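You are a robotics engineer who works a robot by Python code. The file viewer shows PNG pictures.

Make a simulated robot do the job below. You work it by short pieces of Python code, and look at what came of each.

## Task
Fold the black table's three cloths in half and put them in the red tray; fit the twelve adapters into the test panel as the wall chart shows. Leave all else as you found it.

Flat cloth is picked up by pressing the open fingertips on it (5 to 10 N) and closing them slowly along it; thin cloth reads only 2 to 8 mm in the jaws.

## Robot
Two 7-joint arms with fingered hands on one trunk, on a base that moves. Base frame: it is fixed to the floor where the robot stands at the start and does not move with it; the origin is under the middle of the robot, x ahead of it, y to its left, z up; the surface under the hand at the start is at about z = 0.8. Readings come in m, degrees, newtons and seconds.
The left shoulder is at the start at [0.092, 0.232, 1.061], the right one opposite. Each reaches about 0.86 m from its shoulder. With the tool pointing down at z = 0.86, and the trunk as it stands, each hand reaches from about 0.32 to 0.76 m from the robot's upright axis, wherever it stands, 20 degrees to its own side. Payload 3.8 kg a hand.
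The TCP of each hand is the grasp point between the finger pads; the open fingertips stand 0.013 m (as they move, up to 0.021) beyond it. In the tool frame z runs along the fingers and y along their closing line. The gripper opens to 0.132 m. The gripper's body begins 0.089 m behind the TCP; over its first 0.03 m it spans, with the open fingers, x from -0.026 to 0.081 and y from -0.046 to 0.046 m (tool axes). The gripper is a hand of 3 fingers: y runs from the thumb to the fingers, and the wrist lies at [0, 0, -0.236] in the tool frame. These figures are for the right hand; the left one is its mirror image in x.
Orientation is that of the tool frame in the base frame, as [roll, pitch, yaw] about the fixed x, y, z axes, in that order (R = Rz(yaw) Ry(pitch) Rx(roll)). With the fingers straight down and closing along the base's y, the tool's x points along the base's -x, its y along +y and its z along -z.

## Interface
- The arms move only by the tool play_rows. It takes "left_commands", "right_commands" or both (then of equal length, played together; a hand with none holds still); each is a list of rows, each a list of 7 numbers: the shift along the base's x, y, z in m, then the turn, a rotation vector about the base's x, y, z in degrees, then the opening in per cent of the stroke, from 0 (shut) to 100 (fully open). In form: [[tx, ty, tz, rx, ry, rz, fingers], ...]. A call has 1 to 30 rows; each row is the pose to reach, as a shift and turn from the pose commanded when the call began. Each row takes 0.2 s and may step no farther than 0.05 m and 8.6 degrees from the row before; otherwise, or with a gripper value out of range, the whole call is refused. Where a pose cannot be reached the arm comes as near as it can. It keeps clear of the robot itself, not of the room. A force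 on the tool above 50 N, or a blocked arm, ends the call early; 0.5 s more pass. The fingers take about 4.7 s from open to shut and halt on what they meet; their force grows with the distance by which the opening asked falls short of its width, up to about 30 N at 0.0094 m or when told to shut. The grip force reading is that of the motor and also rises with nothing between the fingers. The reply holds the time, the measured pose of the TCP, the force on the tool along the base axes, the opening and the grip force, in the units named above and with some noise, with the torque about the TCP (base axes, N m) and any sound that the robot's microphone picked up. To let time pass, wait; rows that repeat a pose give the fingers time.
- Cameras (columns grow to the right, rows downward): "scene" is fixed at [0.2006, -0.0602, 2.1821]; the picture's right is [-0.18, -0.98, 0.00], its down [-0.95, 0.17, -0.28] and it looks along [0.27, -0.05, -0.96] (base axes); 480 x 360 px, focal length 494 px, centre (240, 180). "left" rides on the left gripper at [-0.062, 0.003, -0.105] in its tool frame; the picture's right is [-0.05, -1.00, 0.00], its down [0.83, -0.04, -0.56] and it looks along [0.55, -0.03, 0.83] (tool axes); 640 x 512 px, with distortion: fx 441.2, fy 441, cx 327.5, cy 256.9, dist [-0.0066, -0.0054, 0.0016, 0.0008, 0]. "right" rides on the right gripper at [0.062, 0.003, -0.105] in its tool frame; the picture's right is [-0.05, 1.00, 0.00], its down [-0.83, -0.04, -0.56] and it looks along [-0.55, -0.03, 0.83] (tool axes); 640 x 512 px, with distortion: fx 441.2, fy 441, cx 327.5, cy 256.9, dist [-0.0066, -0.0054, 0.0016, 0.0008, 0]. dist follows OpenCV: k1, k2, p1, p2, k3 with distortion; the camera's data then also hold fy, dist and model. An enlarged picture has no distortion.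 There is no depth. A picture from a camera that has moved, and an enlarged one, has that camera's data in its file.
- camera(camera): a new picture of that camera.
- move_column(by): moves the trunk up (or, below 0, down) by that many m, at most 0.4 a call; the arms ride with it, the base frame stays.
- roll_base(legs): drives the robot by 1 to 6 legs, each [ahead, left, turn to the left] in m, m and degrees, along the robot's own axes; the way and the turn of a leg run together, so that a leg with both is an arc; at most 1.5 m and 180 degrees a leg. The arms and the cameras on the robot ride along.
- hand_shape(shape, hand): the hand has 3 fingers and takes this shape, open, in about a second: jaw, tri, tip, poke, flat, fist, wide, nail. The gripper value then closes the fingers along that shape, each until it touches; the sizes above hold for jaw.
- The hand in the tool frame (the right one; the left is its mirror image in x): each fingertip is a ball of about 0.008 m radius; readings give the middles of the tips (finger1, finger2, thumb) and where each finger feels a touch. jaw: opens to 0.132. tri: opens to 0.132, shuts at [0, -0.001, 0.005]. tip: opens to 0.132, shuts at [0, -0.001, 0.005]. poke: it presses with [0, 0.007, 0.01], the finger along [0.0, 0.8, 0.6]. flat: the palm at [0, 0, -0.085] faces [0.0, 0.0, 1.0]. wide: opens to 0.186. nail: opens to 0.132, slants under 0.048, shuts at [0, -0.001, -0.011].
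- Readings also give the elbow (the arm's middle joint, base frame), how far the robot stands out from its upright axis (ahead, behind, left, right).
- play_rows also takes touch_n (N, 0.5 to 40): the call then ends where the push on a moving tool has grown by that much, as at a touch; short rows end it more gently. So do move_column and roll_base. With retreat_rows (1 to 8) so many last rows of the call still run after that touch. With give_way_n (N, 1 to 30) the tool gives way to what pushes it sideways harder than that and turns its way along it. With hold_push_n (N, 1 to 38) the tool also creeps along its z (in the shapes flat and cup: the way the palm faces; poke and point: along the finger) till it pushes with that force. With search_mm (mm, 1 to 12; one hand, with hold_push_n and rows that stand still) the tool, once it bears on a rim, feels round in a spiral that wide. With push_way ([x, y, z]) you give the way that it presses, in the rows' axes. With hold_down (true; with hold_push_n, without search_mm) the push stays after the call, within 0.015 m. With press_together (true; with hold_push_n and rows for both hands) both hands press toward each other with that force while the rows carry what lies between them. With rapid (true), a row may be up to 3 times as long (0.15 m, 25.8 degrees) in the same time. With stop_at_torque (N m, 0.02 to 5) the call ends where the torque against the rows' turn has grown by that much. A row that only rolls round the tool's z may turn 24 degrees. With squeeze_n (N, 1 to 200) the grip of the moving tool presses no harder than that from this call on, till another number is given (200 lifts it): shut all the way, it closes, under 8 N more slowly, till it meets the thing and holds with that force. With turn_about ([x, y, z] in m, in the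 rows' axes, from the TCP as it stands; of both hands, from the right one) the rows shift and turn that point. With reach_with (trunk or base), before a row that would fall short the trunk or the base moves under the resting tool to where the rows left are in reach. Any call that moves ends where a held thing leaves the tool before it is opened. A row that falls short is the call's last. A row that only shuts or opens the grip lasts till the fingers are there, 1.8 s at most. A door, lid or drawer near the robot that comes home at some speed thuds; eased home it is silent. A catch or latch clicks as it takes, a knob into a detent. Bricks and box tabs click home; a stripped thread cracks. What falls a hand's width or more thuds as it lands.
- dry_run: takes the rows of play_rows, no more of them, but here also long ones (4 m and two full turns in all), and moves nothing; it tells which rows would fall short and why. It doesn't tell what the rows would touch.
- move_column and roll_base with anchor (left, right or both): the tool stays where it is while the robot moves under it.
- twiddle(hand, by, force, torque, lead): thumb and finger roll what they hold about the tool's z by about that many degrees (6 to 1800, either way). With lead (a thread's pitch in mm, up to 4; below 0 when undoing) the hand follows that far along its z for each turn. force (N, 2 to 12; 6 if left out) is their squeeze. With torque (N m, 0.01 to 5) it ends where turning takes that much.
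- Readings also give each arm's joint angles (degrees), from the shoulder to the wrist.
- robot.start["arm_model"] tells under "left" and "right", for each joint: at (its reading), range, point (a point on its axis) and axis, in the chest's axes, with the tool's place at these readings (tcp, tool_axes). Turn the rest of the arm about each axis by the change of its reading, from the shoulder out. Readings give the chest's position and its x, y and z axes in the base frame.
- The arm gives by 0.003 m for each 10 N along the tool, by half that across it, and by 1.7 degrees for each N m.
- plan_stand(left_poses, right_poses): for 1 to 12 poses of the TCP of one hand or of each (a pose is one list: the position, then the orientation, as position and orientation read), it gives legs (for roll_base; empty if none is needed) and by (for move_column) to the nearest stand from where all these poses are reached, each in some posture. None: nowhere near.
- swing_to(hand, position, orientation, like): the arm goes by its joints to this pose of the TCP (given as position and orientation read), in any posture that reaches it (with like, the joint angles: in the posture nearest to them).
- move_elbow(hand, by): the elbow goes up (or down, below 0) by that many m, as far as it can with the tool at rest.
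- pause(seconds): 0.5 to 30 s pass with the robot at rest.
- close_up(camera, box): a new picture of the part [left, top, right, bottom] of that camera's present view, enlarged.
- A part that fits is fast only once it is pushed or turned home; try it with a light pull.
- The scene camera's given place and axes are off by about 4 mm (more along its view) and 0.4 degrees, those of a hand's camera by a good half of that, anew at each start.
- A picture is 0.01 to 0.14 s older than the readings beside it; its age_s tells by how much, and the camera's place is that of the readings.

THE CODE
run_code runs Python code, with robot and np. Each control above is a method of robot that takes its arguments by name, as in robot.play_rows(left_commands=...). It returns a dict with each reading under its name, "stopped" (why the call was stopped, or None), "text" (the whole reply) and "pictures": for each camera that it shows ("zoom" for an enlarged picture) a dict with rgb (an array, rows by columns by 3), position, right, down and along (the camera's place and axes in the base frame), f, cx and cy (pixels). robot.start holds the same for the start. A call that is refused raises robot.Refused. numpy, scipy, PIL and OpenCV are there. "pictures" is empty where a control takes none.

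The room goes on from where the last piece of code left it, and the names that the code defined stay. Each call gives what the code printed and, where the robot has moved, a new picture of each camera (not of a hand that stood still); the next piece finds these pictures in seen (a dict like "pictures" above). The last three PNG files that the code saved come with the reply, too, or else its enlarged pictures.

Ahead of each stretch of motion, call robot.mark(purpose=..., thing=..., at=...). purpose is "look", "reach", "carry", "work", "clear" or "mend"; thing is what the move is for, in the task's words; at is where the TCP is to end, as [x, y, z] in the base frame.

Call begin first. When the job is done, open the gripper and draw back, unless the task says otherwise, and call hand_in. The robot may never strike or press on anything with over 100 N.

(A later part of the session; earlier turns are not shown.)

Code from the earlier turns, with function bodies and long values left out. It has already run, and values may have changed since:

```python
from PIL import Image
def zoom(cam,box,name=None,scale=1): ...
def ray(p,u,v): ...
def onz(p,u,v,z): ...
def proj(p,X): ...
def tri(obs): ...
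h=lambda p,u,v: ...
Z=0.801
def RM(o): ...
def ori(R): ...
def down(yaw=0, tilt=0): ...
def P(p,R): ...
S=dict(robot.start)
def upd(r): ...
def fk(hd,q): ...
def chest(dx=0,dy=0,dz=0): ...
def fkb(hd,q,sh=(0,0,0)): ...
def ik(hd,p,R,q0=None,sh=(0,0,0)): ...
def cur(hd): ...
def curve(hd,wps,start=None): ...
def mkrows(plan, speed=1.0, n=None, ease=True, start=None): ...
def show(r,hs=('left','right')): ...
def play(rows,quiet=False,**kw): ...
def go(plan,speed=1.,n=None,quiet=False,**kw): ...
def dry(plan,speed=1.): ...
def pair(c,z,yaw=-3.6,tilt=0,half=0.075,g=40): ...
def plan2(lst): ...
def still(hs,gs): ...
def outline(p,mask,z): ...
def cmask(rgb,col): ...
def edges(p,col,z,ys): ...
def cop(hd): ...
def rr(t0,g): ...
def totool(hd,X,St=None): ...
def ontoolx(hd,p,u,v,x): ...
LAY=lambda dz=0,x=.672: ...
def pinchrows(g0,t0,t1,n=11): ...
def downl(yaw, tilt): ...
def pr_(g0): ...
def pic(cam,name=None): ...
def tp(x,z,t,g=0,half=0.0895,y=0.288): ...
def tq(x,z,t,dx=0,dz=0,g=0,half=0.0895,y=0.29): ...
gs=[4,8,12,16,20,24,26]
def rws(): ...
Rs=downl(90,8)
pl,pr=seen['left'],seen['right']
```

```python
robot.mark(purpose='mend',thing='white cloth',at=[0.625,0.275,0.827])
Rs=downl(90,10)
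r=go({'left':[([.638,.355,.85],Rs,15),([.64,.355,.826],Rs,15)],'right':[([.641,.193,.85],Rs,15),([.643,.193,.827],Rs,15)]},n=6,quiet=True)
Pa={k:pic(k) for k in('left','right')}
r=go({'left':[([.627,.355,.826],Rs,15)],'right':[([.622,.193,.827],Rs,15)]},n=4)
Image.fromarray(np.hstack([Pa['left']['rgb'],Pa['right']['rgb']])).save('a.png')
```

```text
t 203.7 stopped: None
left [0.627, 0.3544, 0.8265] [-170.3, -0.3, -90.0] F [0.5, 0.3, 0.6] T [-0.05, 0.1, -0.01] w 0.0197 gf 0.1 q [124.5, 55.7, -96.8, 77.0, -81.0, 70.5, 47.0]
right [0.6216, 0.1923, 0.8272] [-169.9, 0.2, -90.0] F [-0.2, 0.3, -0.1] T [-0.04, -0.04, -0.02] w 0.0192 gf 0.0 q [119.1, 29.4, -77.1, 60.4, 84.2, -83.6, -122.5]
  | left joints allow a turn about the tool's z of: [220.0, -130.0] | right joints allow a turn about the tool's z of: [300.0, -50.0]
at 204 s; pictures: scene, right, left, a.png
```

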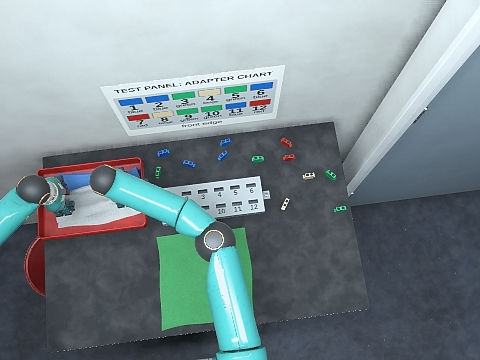

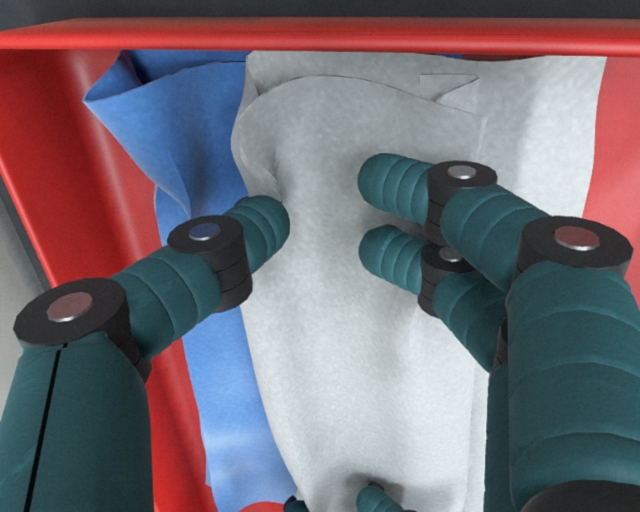

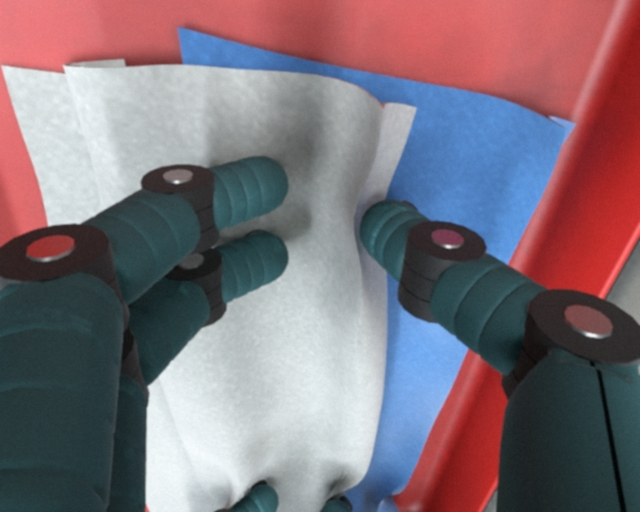

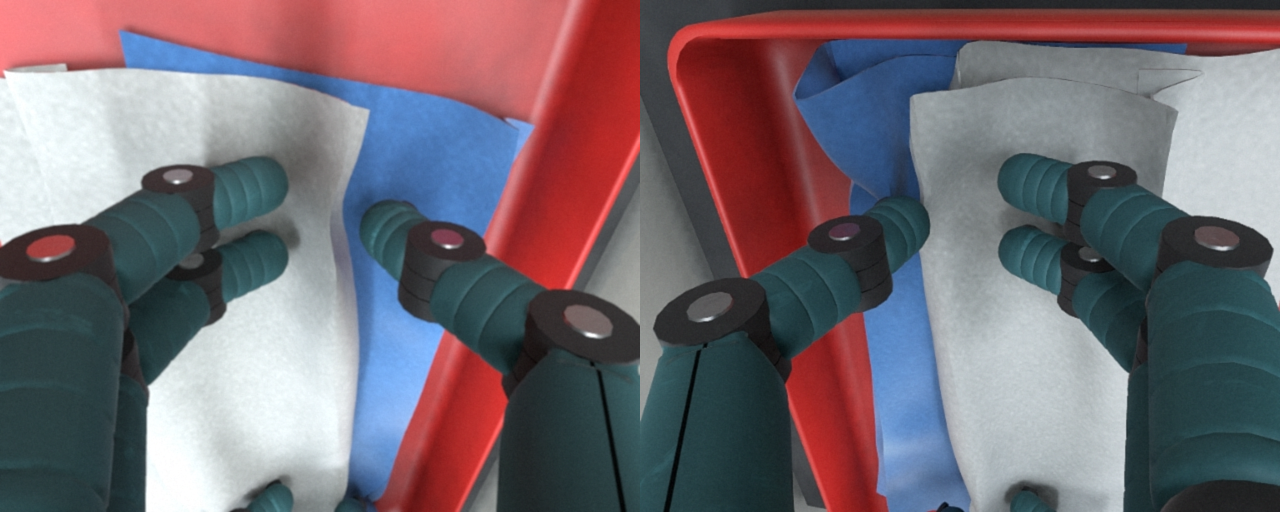

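```python
pr=seen['right']
print([onz(pr,*uv,z)[:2] for uv,z in [((606,57),.806),((594,140),.806),((592,200),.806),((478,76),.811),((480,180),.811),((421,75),.81)]])
Rs=downl(92,2)
r=go({'right':[([.618,.192,.845],downl(91,6),21),([.59,.187,.843],Rs,21),([.583,.186,.824],Rs,21)],'left':[([.625,.356,.85],downl(90,10),15),([.605,.36,.875],downl(90,8),15),([.59,.365,.89],downl(90,6),15)]},n=6)
r=play(still(('right',),[21]*6),hold_push_n=6,squeeze_n=7);print(cop('right'))
```

```text
[array([0.5562, 0.1524]), array([0.5537, 0.1728]), array([0.5497, 0.1902]), array([0.5857, 0.1554]), array([0.5816, 0.1828]), array([0.5994, 0.1551])]
t 205.3 stopped: None
right [0.5828, 0.1861, 0.8238] [-178.0, -0.1, -88.0] F [-0.1, 0.1, 0.1] T [-0.01, -0.02, -0.01] w 0.0267 gf 0.1 q [117.7, 30.8, -74.7, 63.5, 89.0, -89.5, -123.7]
left [0.5904, 0.3648, 0.89] [-173.6, 0.2, -90.1] F [0.4, 0.0, 0.4] T [-0.01, 0.09, 0.01] w 0.0197 gf 0.0 q [131.3, 61.3, -96.3, 83.2, -75.6, 78.7, 47.5]
  | left joints allow a turn about the tool's z of: [220.0, -130.0] | right joints allow a turn about the tool's z of: [290.0, -40.0]
t 207.0 stopped: None
right [0.5832, 0.1865, 0.8188] [-178.0, 0.0, -88.0] F [-0.6, -0.8, 5.6] T [-0.01, 0.02, 0.0] w 0.0288 gf 0.0 q [117.2, 30.6, -74.7, 63.2, 88.6, -89.1, -123.8]
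  | right joints allow a turn about the tool's z of: [290.0, -40.0]
(np.float64(-0.0022), np.float64(0.0001))
at 207 s; pictures: scene, right, left
```

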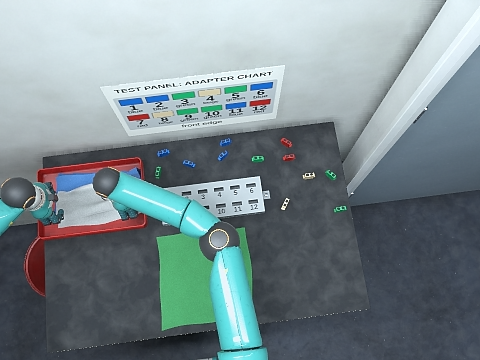

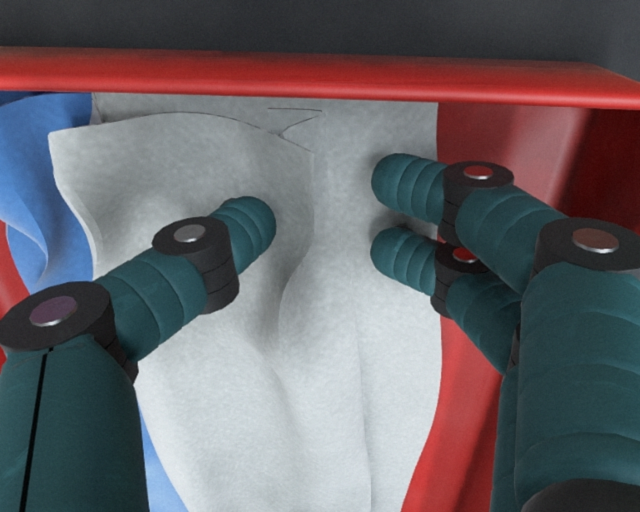

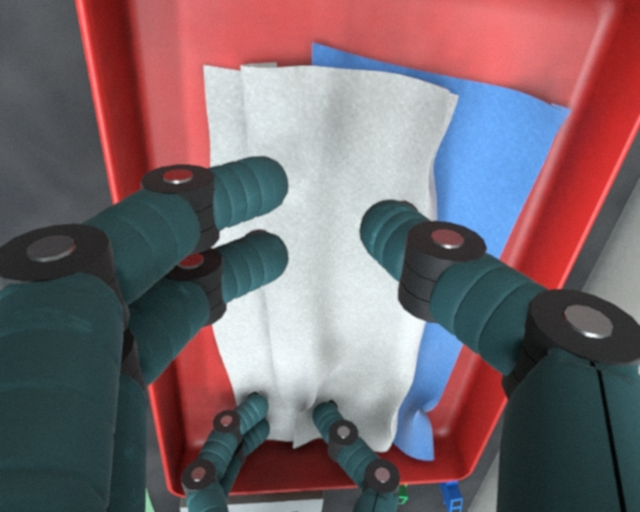

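```python
gs=[18.5,16,13.5,11,8.5,6,3.5]
r=play({'right_commands':[[-0.00066*(21.5-g),0,-0.0004*min(i+1,3),0,0.3*min(i+1,4),0,g] for i,g in enumerate(gs)]},hold_push_n=7,squeeze_n=6)
print(S['right_fingertips'],cop('right'));pl=pic('left','a.png')
```

```text
t 208.9 stopped: None
right [0.5726, 0.1869, 0.8177] [-179.0, 0.1, -88.0] F [1.5, 0.1, 7.6] T [0.02, -0.1, -0.01] w 0.0169 gf 6.2 q [116.6, 31.4, -74.2, 65.8, 89.1, -89.7, -122.2]
  | right joints allow a turn about the tool's z of: [290.0, -50.0]
[[0.0124, 0.0134, 0.0038], [-0.0126, 0.0124, 0.0044], [0.0, -0.0132, 0.0029]] (np.float64(0.0106), np.float64(0.0025))
at 209 s; pictures: scene, right, a.png
```

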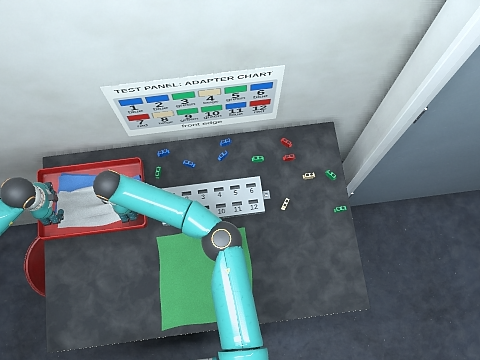

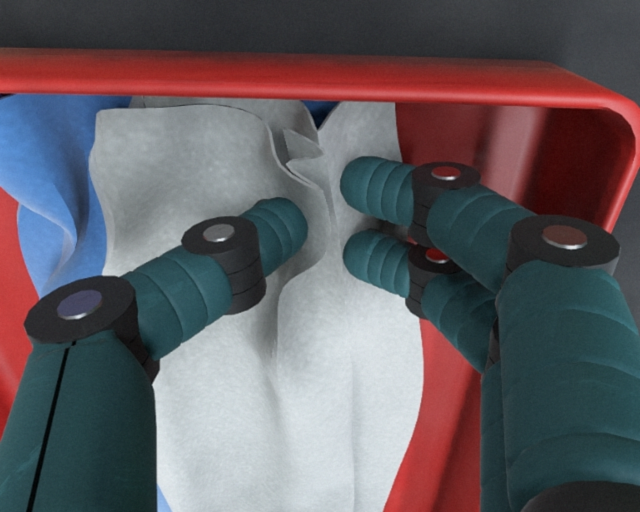

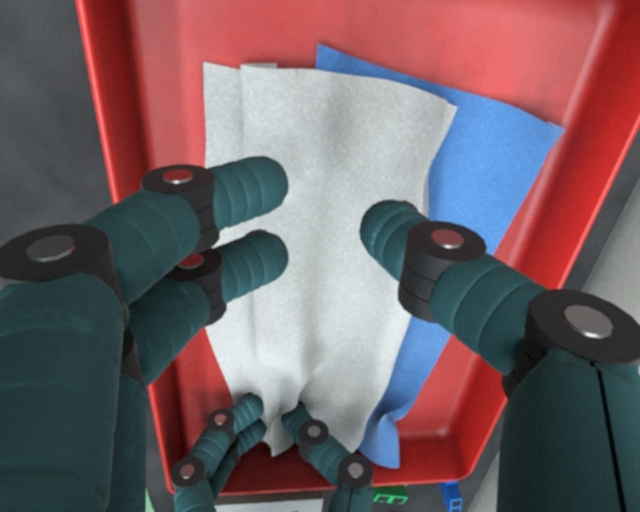

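```python
r=play({'right_commands':[[0.0018*i,0,-0.001,0,-0.15*i,0,8+2.4*i] for i in range(1,7)]})
print(S['right_fingertips'],cop('right'));pl=pic('left','a.png')
```

```text
t 210.7 stopped: None
right [0.5828, 0.1872, 0.8187] [-178.2, 0.5, -87.9] F [-1.2, 0.0, 9.1] T [0.03, 0.03, -0.01] w 0.0332 gf 6.5 q [116.8, 30.7, -74.0, 63.3, 88.5, -89.1, -124.0]
  | right joints allow a turn about the tool's z of: [290.0, -40.0]
[[0.012, 0.0237, 0.005], [-0.0118, 0.0235, 0.0051], [0.0003, -0.0251, 0.0035]] (np.float64(-0.0016), np.float64(0.0033))
at 211 s; pictures: scene, right, a.png
```

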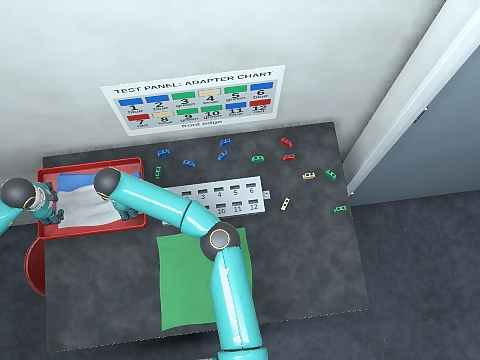

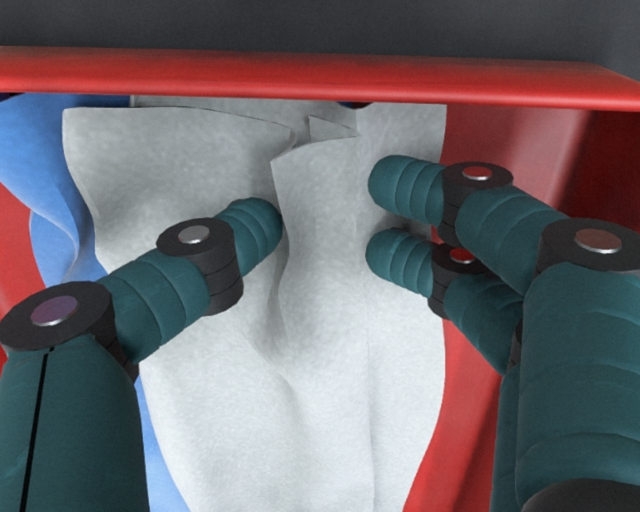

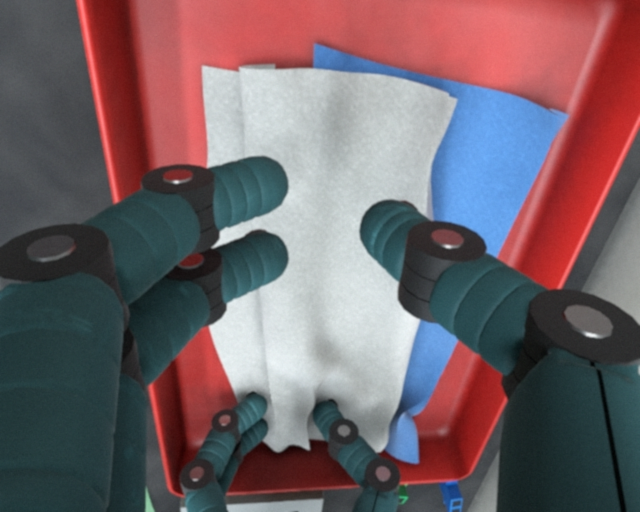

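```python
robot.mark(purpose='clear',thing='white cloth',at=[0.58,0.2,0.9])
r=go({'right':[([.583,.188,.84],downl(92,2),26),([.585,.197,.895],downl(90,4),26)]},n=4)
za=zoom('right',[190,0,490,200],'a.png');zb=zoom('left',[200,360,440,490],'b.png')
```

```text
t 212.3 stopped: None
right [0.585, 0.1954, 0.8897] [-176.0, -0.6, -90.2] F [-0.3, -0.1, 0.0] T [0.02, -0.04, -0.01] w 0.0342 gf 0.1 q [123.1, 30.2, -71.3, 61.8, 89.2, -95.2, -121.2]
  | right joints allow a turn about the tool's z of: [290.0, -50.0]
at 212 s; pictures: scene, right, a.png, b.png
```

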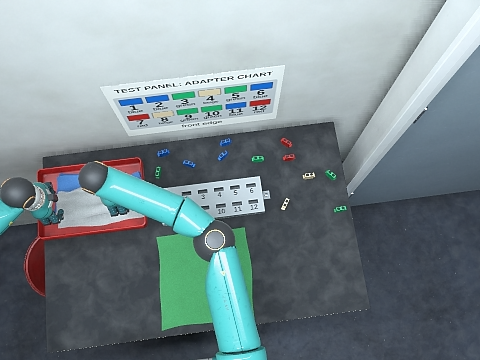

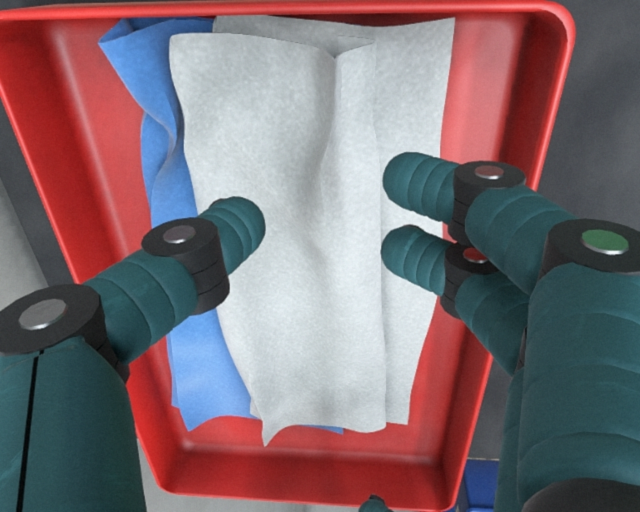

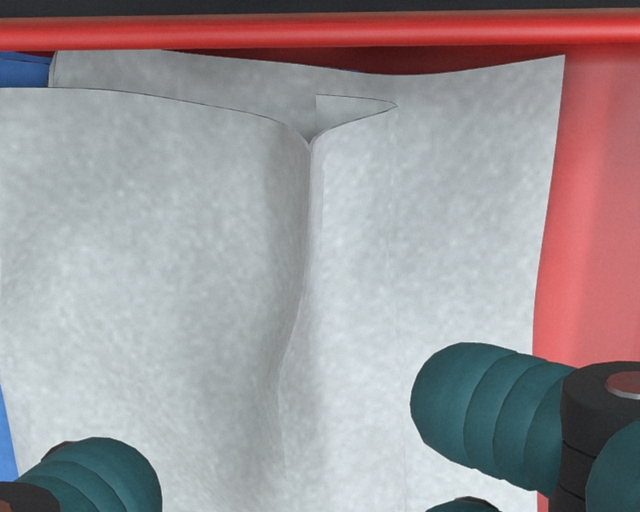

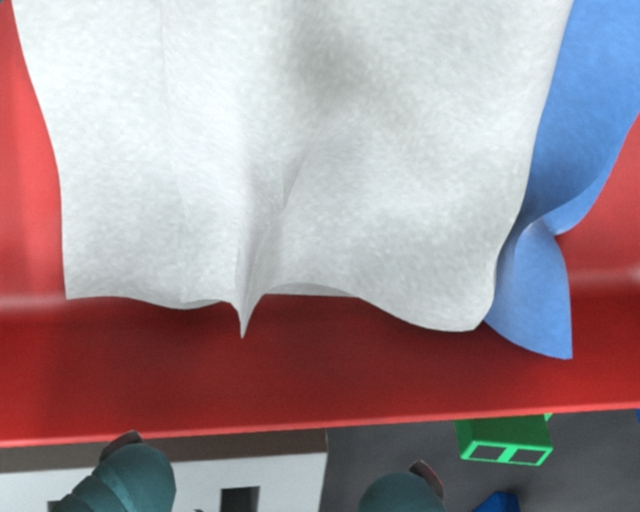

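```python
X,e=tri([(za,311,146),(zb,242,336)]);print('ridge end',X,e,[onz(za,*uv,.818) for uv in [(310,230),(300,300),(280,380)]])
robot.mark(purpose='mend',thing='white cloth',at=[0.592,0.18,0.8215])
Rs=downl(90,1.5)
r=go({'right':[([.592,.182,.85],Rs,16),([.592,.180,.8215],Rs,16)]},n=6,quiet=True)
r=play(still(('right',),[13,10,7,4,0,0]),squeeze_n=12)
print(S['right_fingertips'])
zb=zoom('left',[200,360,440,490],'b.png')
```

```text
ridge end [0.5839 0.1615 0.8271] [0.0014713341413132841, 0.001471334141313186] [array([0.5867, 0.1771, 0.818 ]), array([0.5892, 0.1899, 0.818 ]), array([0.5941, 0.2059, 0.818 ])]
t 214.9 stopped: stopped in row 2 (right hand): the held thing left the tool; the commanded pose is now the measured one
right [0.5918, 0.1802, 0.8205] [-178.5, 0.2, -89.8] F [0.0, -0.1, 0.2] T [0.02, 0.0, -0.01] w 0.0125 gf 0.0 q [117.3, 30.4, -74.0, 60.6, 88.8, -89.8, -124.5]
  | right joints allow a turn about the tool's z of: [290.0, -40.0] | stopped in row 2 (right hand): the held thing left the tool; the commanded pose is now the measured one
[[0.0119, 0.0105, 0.0029], [-0.0111, 0.0103, 0.0037], [-0.0004, -0.0093, 0.0004]]
at 215 s; pictures: scene, right, b.png
```

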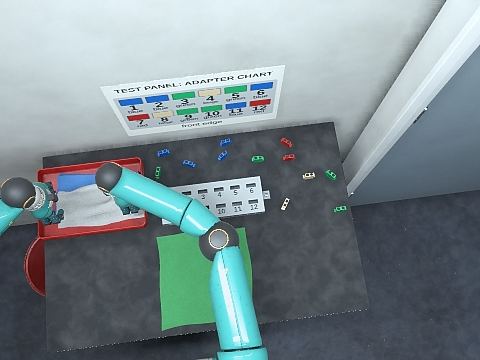

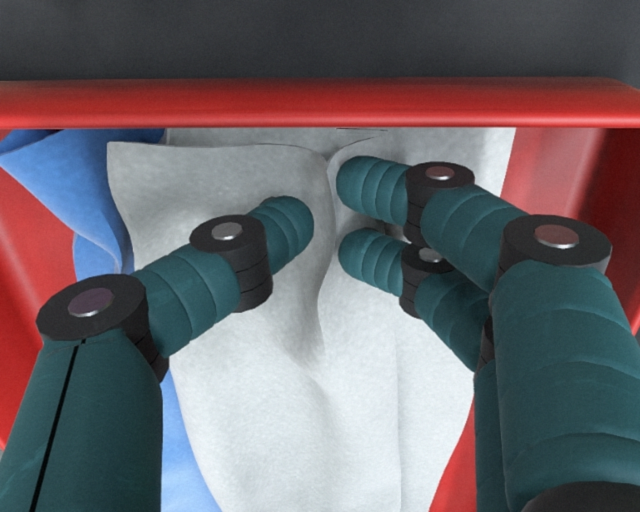

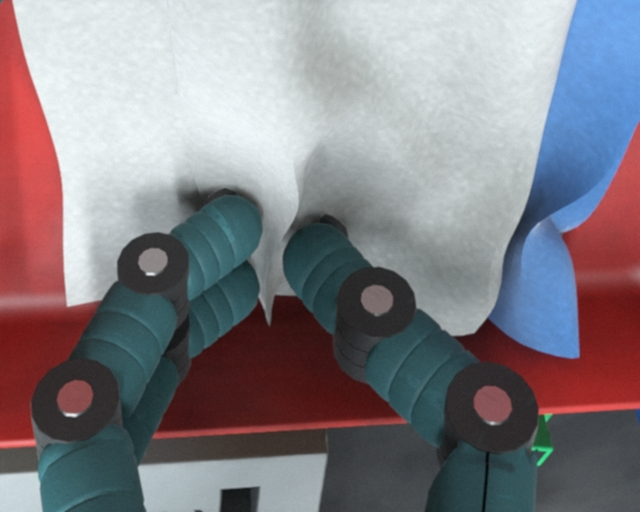

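```python
r=play({'right_commands':[[0,0,-.0005,0,0,0,0]]*4},squeeze_n=12)
print(S['right_fingertips'])
if S['right_gripper_width']>0.0008:
    p,R=cur('right')
    r=go({'right':[(p+[.001,.002,.015],R,0),(p+[0,.005,.042],R,0)]},n=5)
zb=zoom('left',[180,340,460,512],'b.png')
```

```text
t 217.3 stopped: None
right [0.5918, 0.1802, 0.822] [-178.5, 0.2, -89.8] F [0.0, -0.1, 3.3] T [0.04, 0.01, -0.01] w 0.0 gf 11.7 q [117.3, 30.4, -74.0, 60.5, 88.8, -89.8, -124.5]
  | right joints allow a turn about the tool's z of: [290.0, -40.0]
[[0.012, 0.0051, 0.0063], [-0.0115, 0.0058, 0.0057], [-0.0009, -0.0067, 0.006]]
at 217 s; pictures: scene, right, b.png
```

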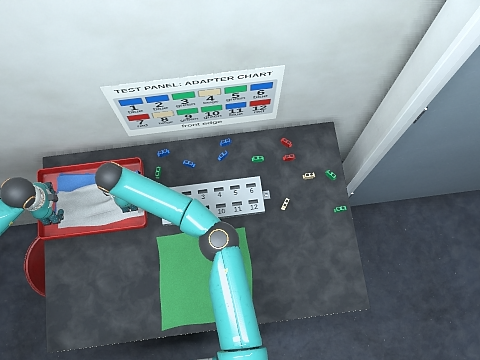

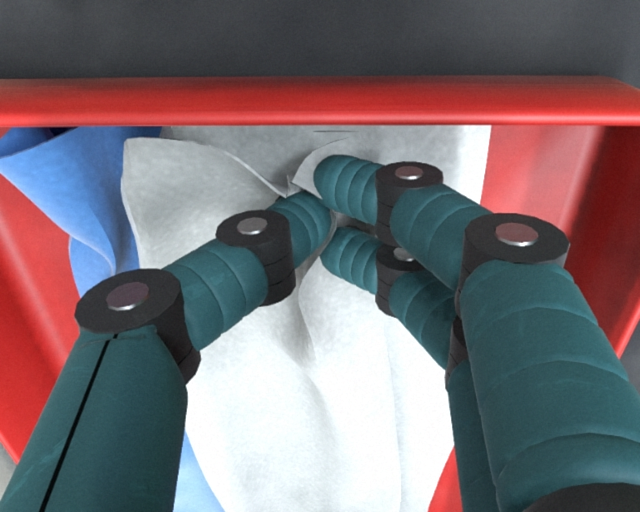

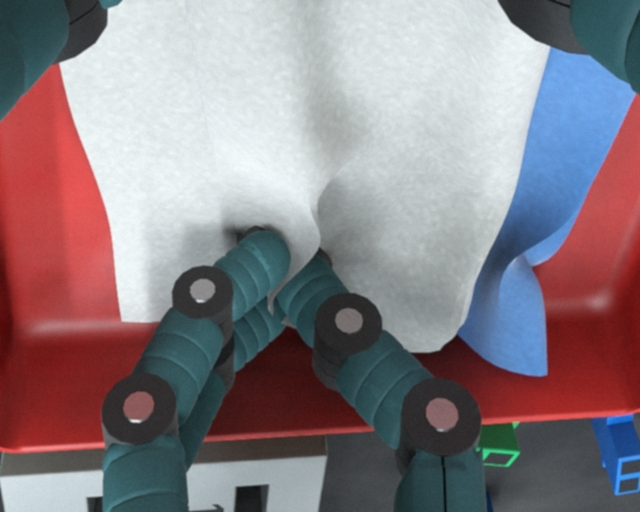

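```python
p,R=cur('right')
r=go({'right':[(p+[0,.001,.012],R,0),(p+[-.004,.004,.04],R,0)]},n=6)
zb=zoom('left',[180,340,460,512],'b.png')
```

```text
t 218.9 stopped: None
right [0.5881, 0.1843, 0.86] [-178.5, 0.1, -89.8] F [0.0, 0.0, -0.2] T [0.01, 0.01, -0.02] w 0.0 gf 11.9 q [120.3, 30.8, -72.1, 60.7, 90.0, -93.6, -123.9]
  | right joints allow a turn about the tool's z of: [290.0, -40.0]
at 219 s; pictures: scene, right, b.png
```

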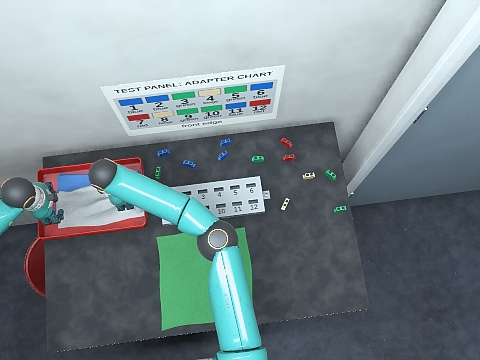

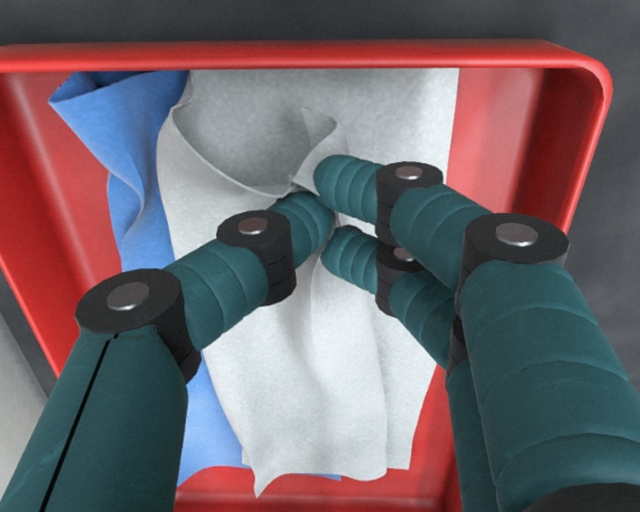

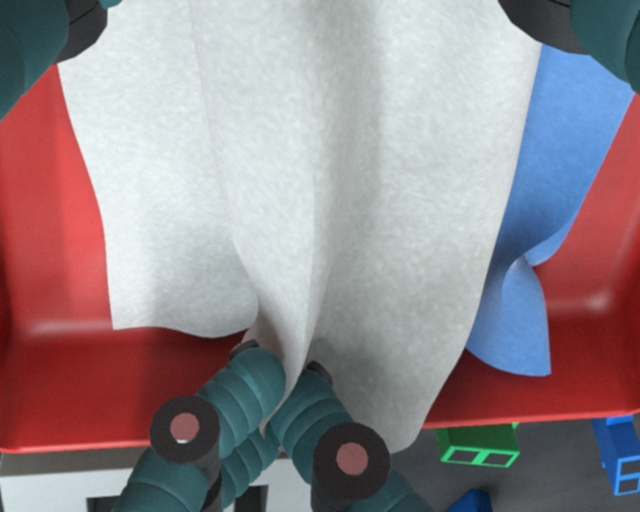

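```python
R=downl(90,1.5)
r=go({'right':[([.567,.182,.848],R,0),([.559,.181,.836],R,0),([.564,.181,.830],R,0),([.574,.181,.825],R,0)]},n=8,quiet=True)
pa=pic('right','a.png')
robot.mark(purpose='clear',thing='white cloth',at=[0.58,0.2,0.9])
r=go({'right':[([.575,.181,.827],R,14)]},n=3,quiet=True)
r=go({'right':[([.577,.182,.85],R,20),([.58,.197,.895],downl(90,4),26)]},n=4)
zb=zoom('left',[180,340,460,512],'b.png')
```

```text
t 223.1 stopped: None
right [0.58, 0.1966, 0.895] [-176.1, -0.6, -90.0] F [-0.1, -0.1, -0.1] T [0.03, -0.02, -0.01] w 0.0333 gf 0.1 q [123.6, 30.7, -71.3, 63.1, 89.8, -95.7, -120.4]
  | right joints allow a turn about the tool's z of: [290.0, -50.0]
at 223 s; pictures: scene, right, a.png, b.png
```

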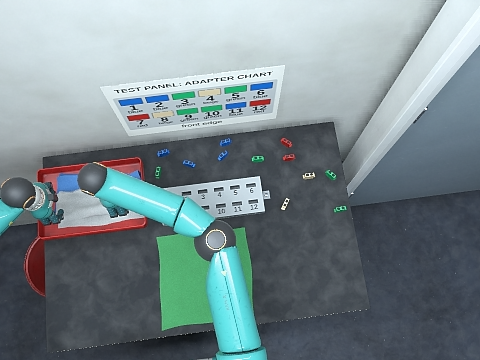

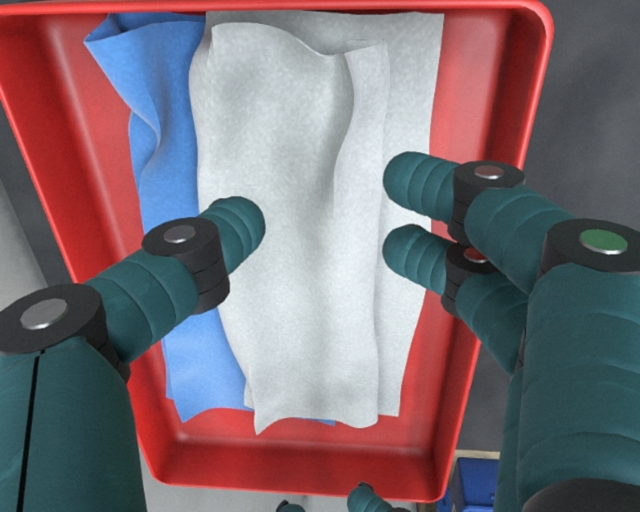

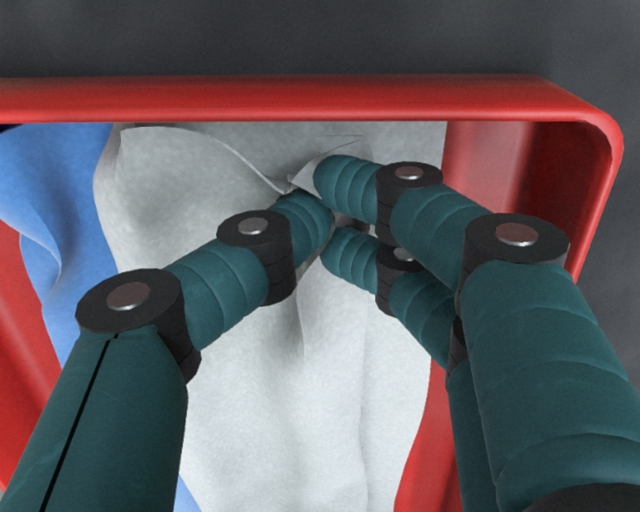

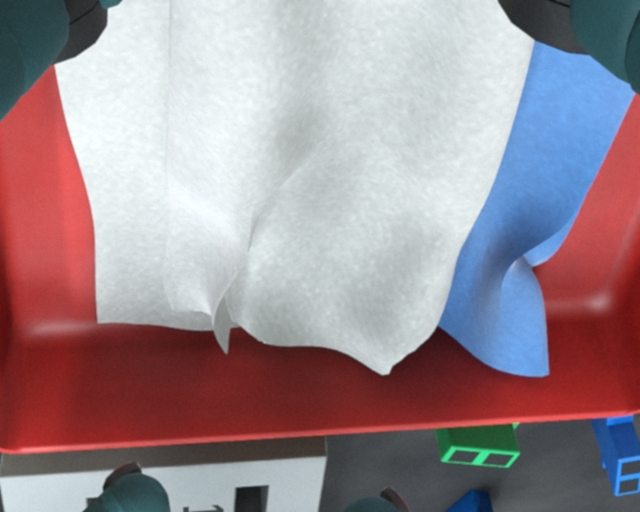

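```python
robot.mark(purpose='work',thing='white cloth',at=[0.635,0.275,0.823])
Rs=downl(90,3)
r=go({'left':[([.63,.362,.865],Rs,6),([.637,.362,.845],Rs,6),([.639,.362,.8245],Rs,6)],'right':[([.625,.192,.865],Rs,6),([.632,.192,.845],Rs,6),([.635,.192,.8255],Rs,6)]},n=8,quiet=True)
r=play(still(('left','right'),[6]*5),hold_push_n=5)
Pa={k:pic(k) for k in('left','right')};Image.fromarray(np.hstack([Pa['left']['rgb'],Pa['right']['rgb']])).save('a.png')
r=go({'left':[([.638,.362,.85],Rs,20),([.60,.362,.895],Rs,40)],'right':[([.634,.192,.85],Rs,20),([.60,.195,.895],Rs,40)]},n=5)
```

```text
t 226.7 stopped: None
left [0.6392, 0.3619, 0.8181] [-176.7, 0.1, -90.2] F [-0.3, 0.4, 4.0] T [0.03, 0.12, 0.01] w 0.0083 gf 0.2 q [122.7, 49.9, -96.0, 62.7, -75.0, 76.8, 36.9]
right [0.6349, 0.1929, 0.8201] [-176.7, 0.3, -89.9] F [-1.2, -0.2, 5.9] T [0.01, 0.05, 0.0] w 0.0085 gf 0.0 q [118.9, 20.7, -72.3, 39.3, 85.4, -88.8, -135.9]
  | left joints allow a turn about the tool's z of: [210.0, -140.0] | right joints allow a turn about the tool's z of: [310.0, -30.0]
t 228.2 stopped: None
left [0.6, 0.3626, 0.8936] [-177.1, 0.2, -89.7] F [0.4, -0.2, 0.7] T [0.02, 0.08, 0.0] w 0.0526 gf 0.0 q [130.0, 57.6, -94.0, 75.1, -73.4, 83.5, 43.6]
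right [0.6003, 0.1946, 0.8931] [-177.2, 0.2, -89.9] F [-0.2, -0.1, -0.1] T [0.01, -0.04, -0.01] w 0.0528 gf 0.1 q [122.7, 27.5, -68.3, 54.1, 87.4, -97.0, -126.7]
  | left joints allow a turn about the tool's z of: [210.0, -130.0] | right joints allow a turn about the tool's z of: [300.0, -40.0]
at 228 s; pictures: scene, right, left, a.png
```

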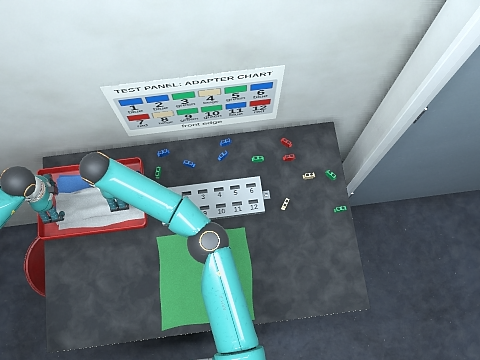

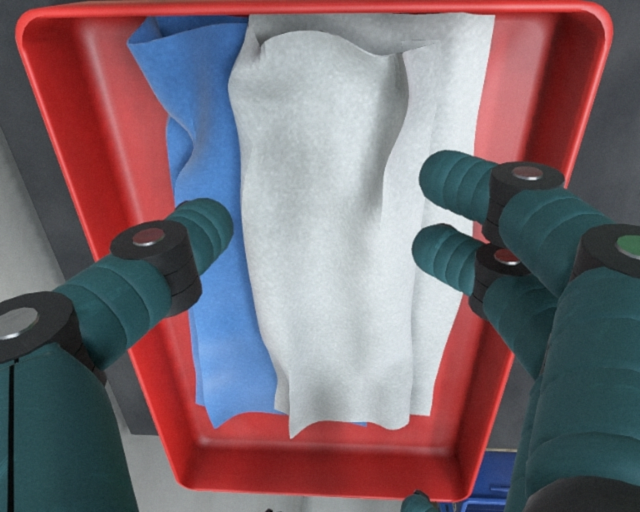

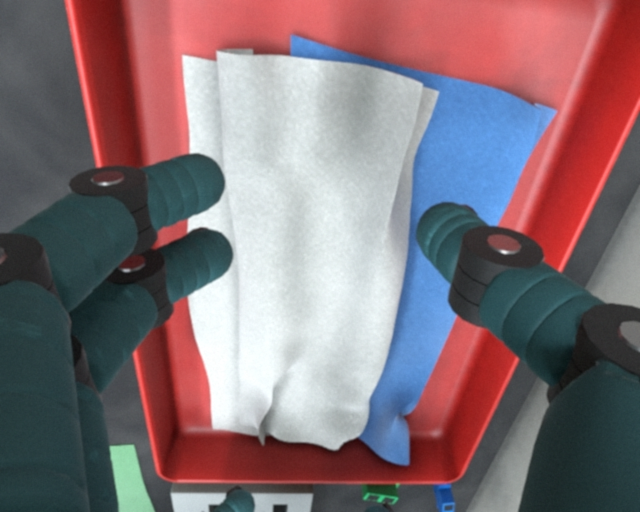

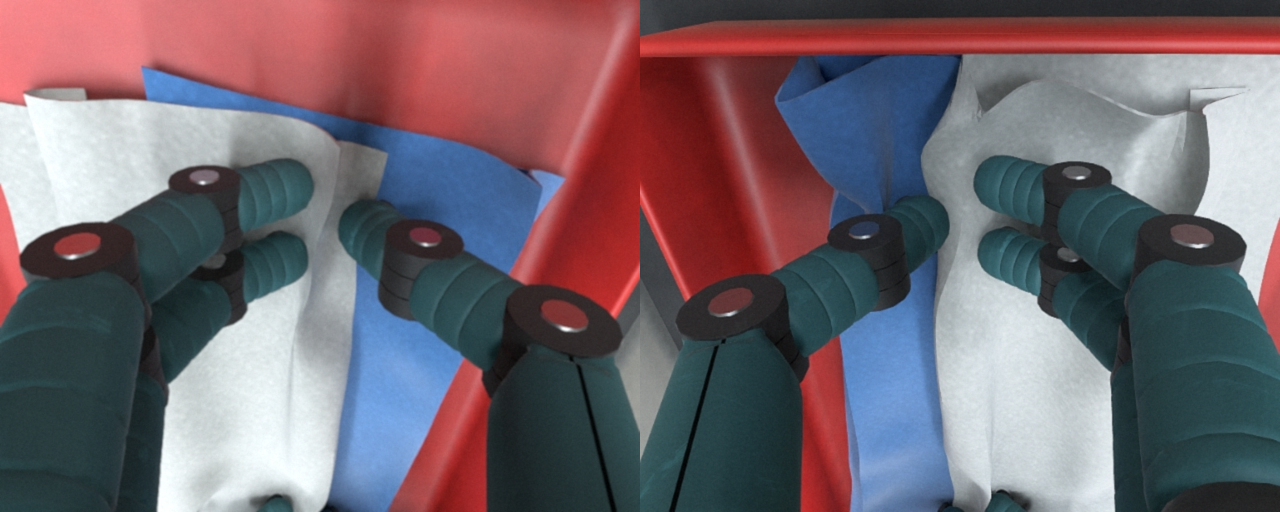

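```python
pl,pr=seen['left'],seen['right']
print('white B',[onz(pl,*uv,.807)[:2] for uv in [(182,55),(188,140),(190,310),(200,370),(212,428)]])
print('white hairpin',[onz(pl,*uv,.811)[:2] for uv in [(216,52),(222,140),(238,310),(240,400)]],'lip',onz(pl,252,48,.807))
print('white fold',[onz(pl,*uv,.814)[:2] for uv in [(438,92),(415,170),(400,310),(383,375),(365,432)]])
print('R B',[onz(pr,*uv,.807)[:2] for uv in [(494,14),(478,130)]],'hair',[onz(pr,*uv,.811)[:2] for uv in [(440,43),(432,130)]],'lip',onz(pr,403,42,.809),'fold',[onz(pr,*uv,.814)[:2] for uv in [(248,18),(229,90),(241,200),(258,330)]])
print('blue',onz(pl,290,35,.808),onz(pl,555,110,.808),[onz(pr,*uv,.812)[:2] for uv in [(145,18),(167,125),(175,200),(192,350),(197,400)]])
```

```text
white B [array([0.544 , 0.3911]), array([0.5425, 0.3566]), array([0.5325, 0.2593]), array([0.5331, 0.211 ]), array([0.5353, 0.1531])]
white hairpin [array([0.5581, 0.3934]), array([0.5579, 0.3585]), array([0.5596, 0.2631]), array([0.5567, 0.1876])] lip [0.5716 0.3949 0.807 ]
white fold [array([0.647 , 0.3831]), array([0.6432, 0.3491]), array([0.6486, 0.267 ]), array([0.6458, 0.2146]), array([0.6406, 0.1573])]
R B [array([0.5403, 0.1514]), array([0.5403, 0.1956])] hair [array([0.5601, 0.16  ]), array([0.5605, 0.1936])] lip [0.5739 0.1594 0.809 ] fold [array([0.6318, 0.1479]), array([0.6434, 0.1733]), array([0.6464, 0.2226]), array([0.6499, 0.3048])]
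blue [0.5865 0.4004 0.808 ] [0.7021 0.3768 0.808 ] [array([0.6717, 0.1461]), array([0.6735, 0.187 ]), array([0.6788, 0.2227]), array([0.6932, 0.3228]), array([0.7003, 0.3694])]
at 228 s; pictures: none, as the robot has not moved
```

```python
robot.mark(purpose='reach',thing='green cloth',at=[0.342,0.009,0.815])
pl_=plan2([pair((0.50,0.20),0.925,yaw=-2,tilt=0,g=50,half=0.085),pair((0.343,0.009),0.90,yaw=-4,tilt=-1.4,g=50,half=0.085)])
dry(pl_);r=go(pl_)
z=zoom('scene',[30,150,160,248],'a.png',2)
```

```text
11 every row is in reach
left fingertips at the last pose, as now bent (base frame): [[0.315, 0.108, 0.895], [0.314, 0.084, 0.895], [0.384, 0.091, 0.894]]
right fingertips at the last pose, as now bent (base frame): [[0.301, -0.086, 0.895], [0.304, -0.062, 0.895], [0.372, -0.079, 0.894]]
t 230.8 stopped: None
left [0.3487, 0.0925, 0.8992] [178.7, -0.1, -94.0] F [0.1, 0.1, 0.4] T [-0.03, 0.03, 0.01] w 0.065 gf 0.0 q [143.5, 31.2, -89.3, 101.7, -65.2, 76.4, 92.3]
right [0.3365, -0.0763, 0.8996] [178.7, -0.4, -94.2] F [-0.2, 0.1, 0.1] T [-0.02, -0.03, 0.0] w 0.0654 gf 0.0 q [101.9, 95.4, -53.6, 135.9, 109.5, -93.3, -107.8]
  | left joints allow a turn about the tool's z of: [270.0, -100.0] | right joints allow a turn about the tool's z of: [280.0, -60.0]
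at 231 s; pictures: scene, right, left, a.png
```

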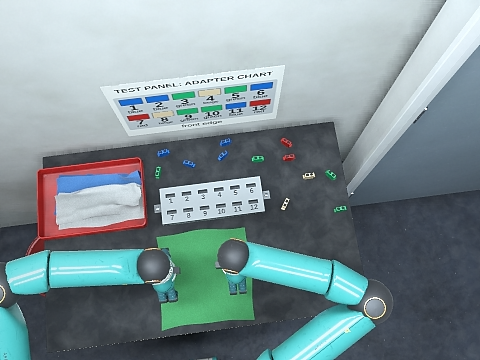

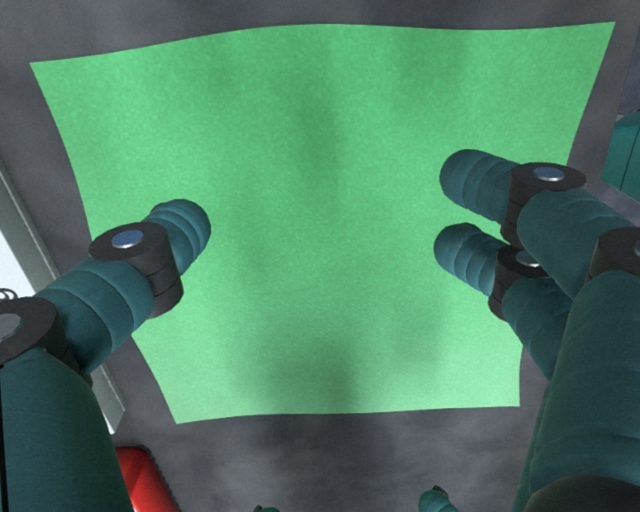

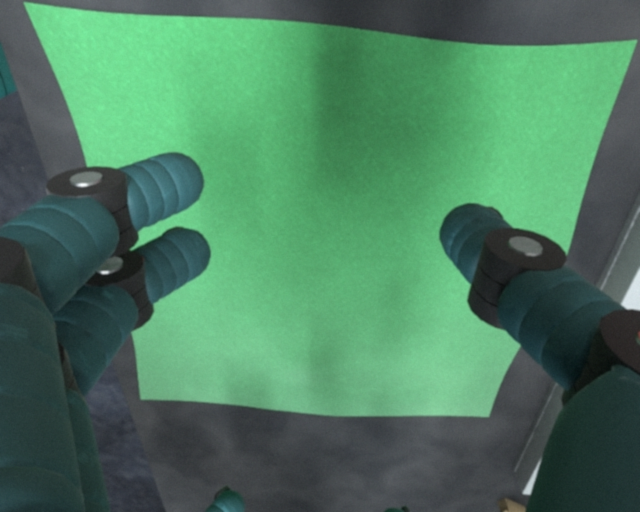

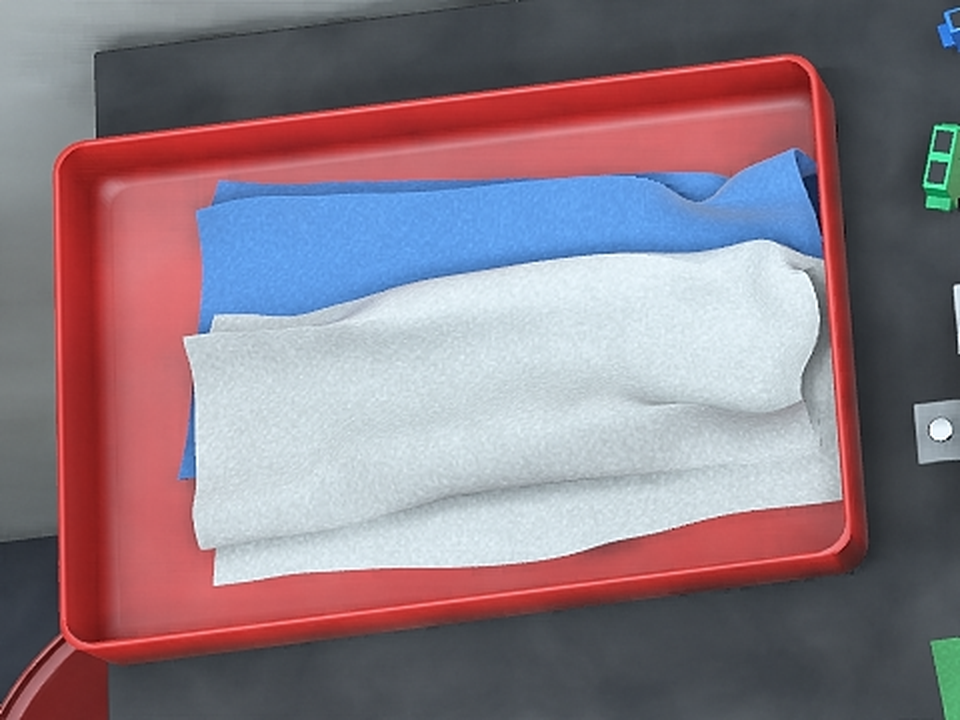

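```python
pl,pr=seen['left'],seen['right']
print('R corners',[onz(pr,*uv,Z)[:2] for uv in [(29,63),(615,21),(177,423),(519,406)]])
print('L corners',[onz(pl,*uv,Z)[:2] for uv in [(637,40),(24,3),(490,416),(140,399)]])
print('R',[onz(pr,*uv,Z)[:2] for uv in [(52,115),(68,160),(594,75),(577,135)]])
print('L',[onz(pl,*uv,Z)[:2] for uv in [(52,65),(74,125),(613,100),(598,160)]])
```

```text
R corners [array([ 0.4574, -0.1202]), array([ 0.2107, -0.1043]), array([0.4702, 0.1228]), array([0.2237, 0.1421])]
L corners [array([0.4737, 0.1261]), array([0.2222, 0.1437]), array([ 0.4588, -0.1198]), array([ 0.2072, -0.1041])]
R [array([ 0.4577, -0.0981]), array([ 0.4599, -0.0769]), array([ 0.2153, -0.0833]), array([ 0.2181, -0.0565])]
L [array([0.2253, 0.1197]), array([0.2263, 0.0933]), array([0.4719, 0.1018]), array([0.4741, 0.0738])]
at 231 s; pictures: none, as the robot has not moved
```

```python
r=go({'left':[([.344,.092,.8145],down(85.8,-1.4),50)],'right':[([.3315,-.074,.816],down(85.8,-1.1),50)]},n=6,quiet=True)
robot.mark(purpose='work',thing='green cloth',at=[0.338,0.009,0.812])
r=play(still(('left','right'),[50]*4),hold_push_n=11,squeeze_n=9)
print(cop('left'),cop('right'))
```

```text
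t 233.5 stopped: None
left [0.3444, 0.0927, 0.8123] [178.9, -0.3, -94.2] F [-0.2, 1.9, 12.5] T [0.05, -0.2, 0.02] w 0.065 gf 0.0 q [136.5, 27.4, -95.3, 104.2, -74.8, 68.7, 96.5]
right [0.3325, -0.0739, 0.8134] [179.2, 0.0, -94.2] F [0.0, -2.4, 12.9] T [0.01, 0.16, 0.02] w 0.0654 gf 0.0 q [90.1, 93.2, -59.0, 139.7, 94.4, -83.2, -105.7]
  | left joints allow a turn about the tool's z of: [270.0, -110.0] | right joints allow a turn about the tool's z of: [270.0, -60.0]
(np.float64(0.0162), np.float64(0.002)) (np.float64(-0.0124), np.float64(0.0032))
at 234 s; pictures: scene, right, left
```

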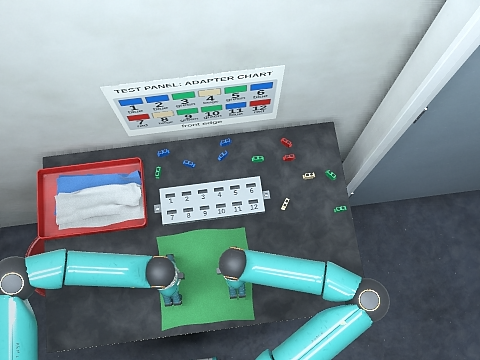

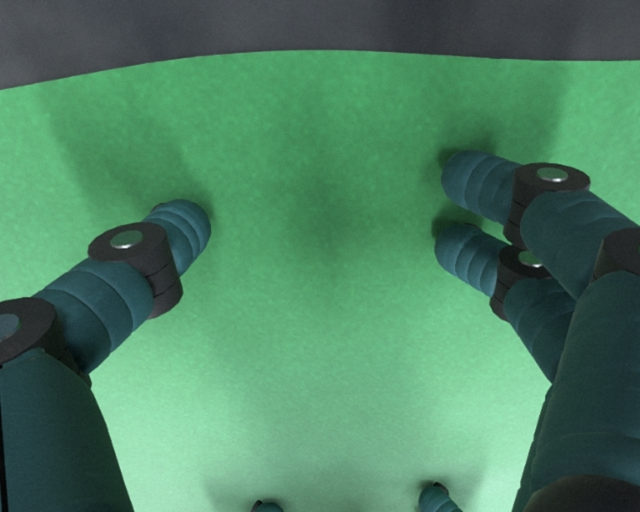

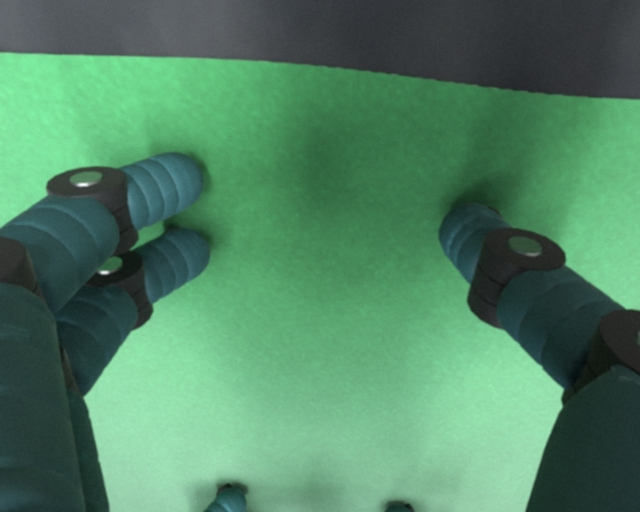

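```python
r=play({'left_commands':pinchrows(50,-0.1,0.9),'right_commands':pinchrows(50,0.8,1.8)},hold_push_n=12,squeeze_n=9)
print(S['left_fingertips'],S['right_fingertips'],cop('left'),cop('right'))
z=zoom('scene',[130,220,280,340],'a.png',2)
edges(z,'green',Z,[.12,.095,.01,-.075,-.1])
```

```text
t 236.2 stopped: None
left [0.3476, 0.0914, 0.8111] [178.4, -0.9, -94.2] F [5.9, -1.7, 10.6] T [0.0, -0.15, 0.0] w 0.0253 gf 8.6 q [136.0, 27.7, -95.1, 103.7, -74.6, 68.5, 95.7]
right [0.3346, -0.0731, 0.8117] [178.0, 0.0, -94.2] F [4.2, -0.2, 10.3] T [0.04, -0.26, -0.01] w 0.0256 gf 9.1 q [90.2, 92.4, -59.1, 138.5, 95.1, -83.9, -106.2]
  | right_touch: [-, -, [-0.0027, -0.0173, 0.0122]] | left joints allow a turn about the tool's z of: [270.0, -110.0] | right joints allow a turn about the tool's z of: [270.0, -60.0]
[[-0.0118, 0.0151, 0.0029], [0.0126, 0.0145, 0.0035], [-0.0006, -0.0177, 0.0017]] [[0.0117, 0.0152, 0.003], [-0.0119, 0.0164, 0.0037], [0.0, -0.0169, 0.0005]] (np.float64(0.0069), np.float64(0.0021)) (np.float64(0.0199), np.float64(0.0041))
0.12 0.2529 0.4474 mid 0.3501
0.095 0.2503 0.4465 mid 0.3484
0.01 0.2343 0.4486 mid 0.3414
-0.075 0.2155 0.435 mid 0.3253
-0.1 0.2571 0.4324 mid 0.3448
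y range -0.11701822450142016 0.15613952134044837
at 236 s; pictures: scene, right, left, a.png
```

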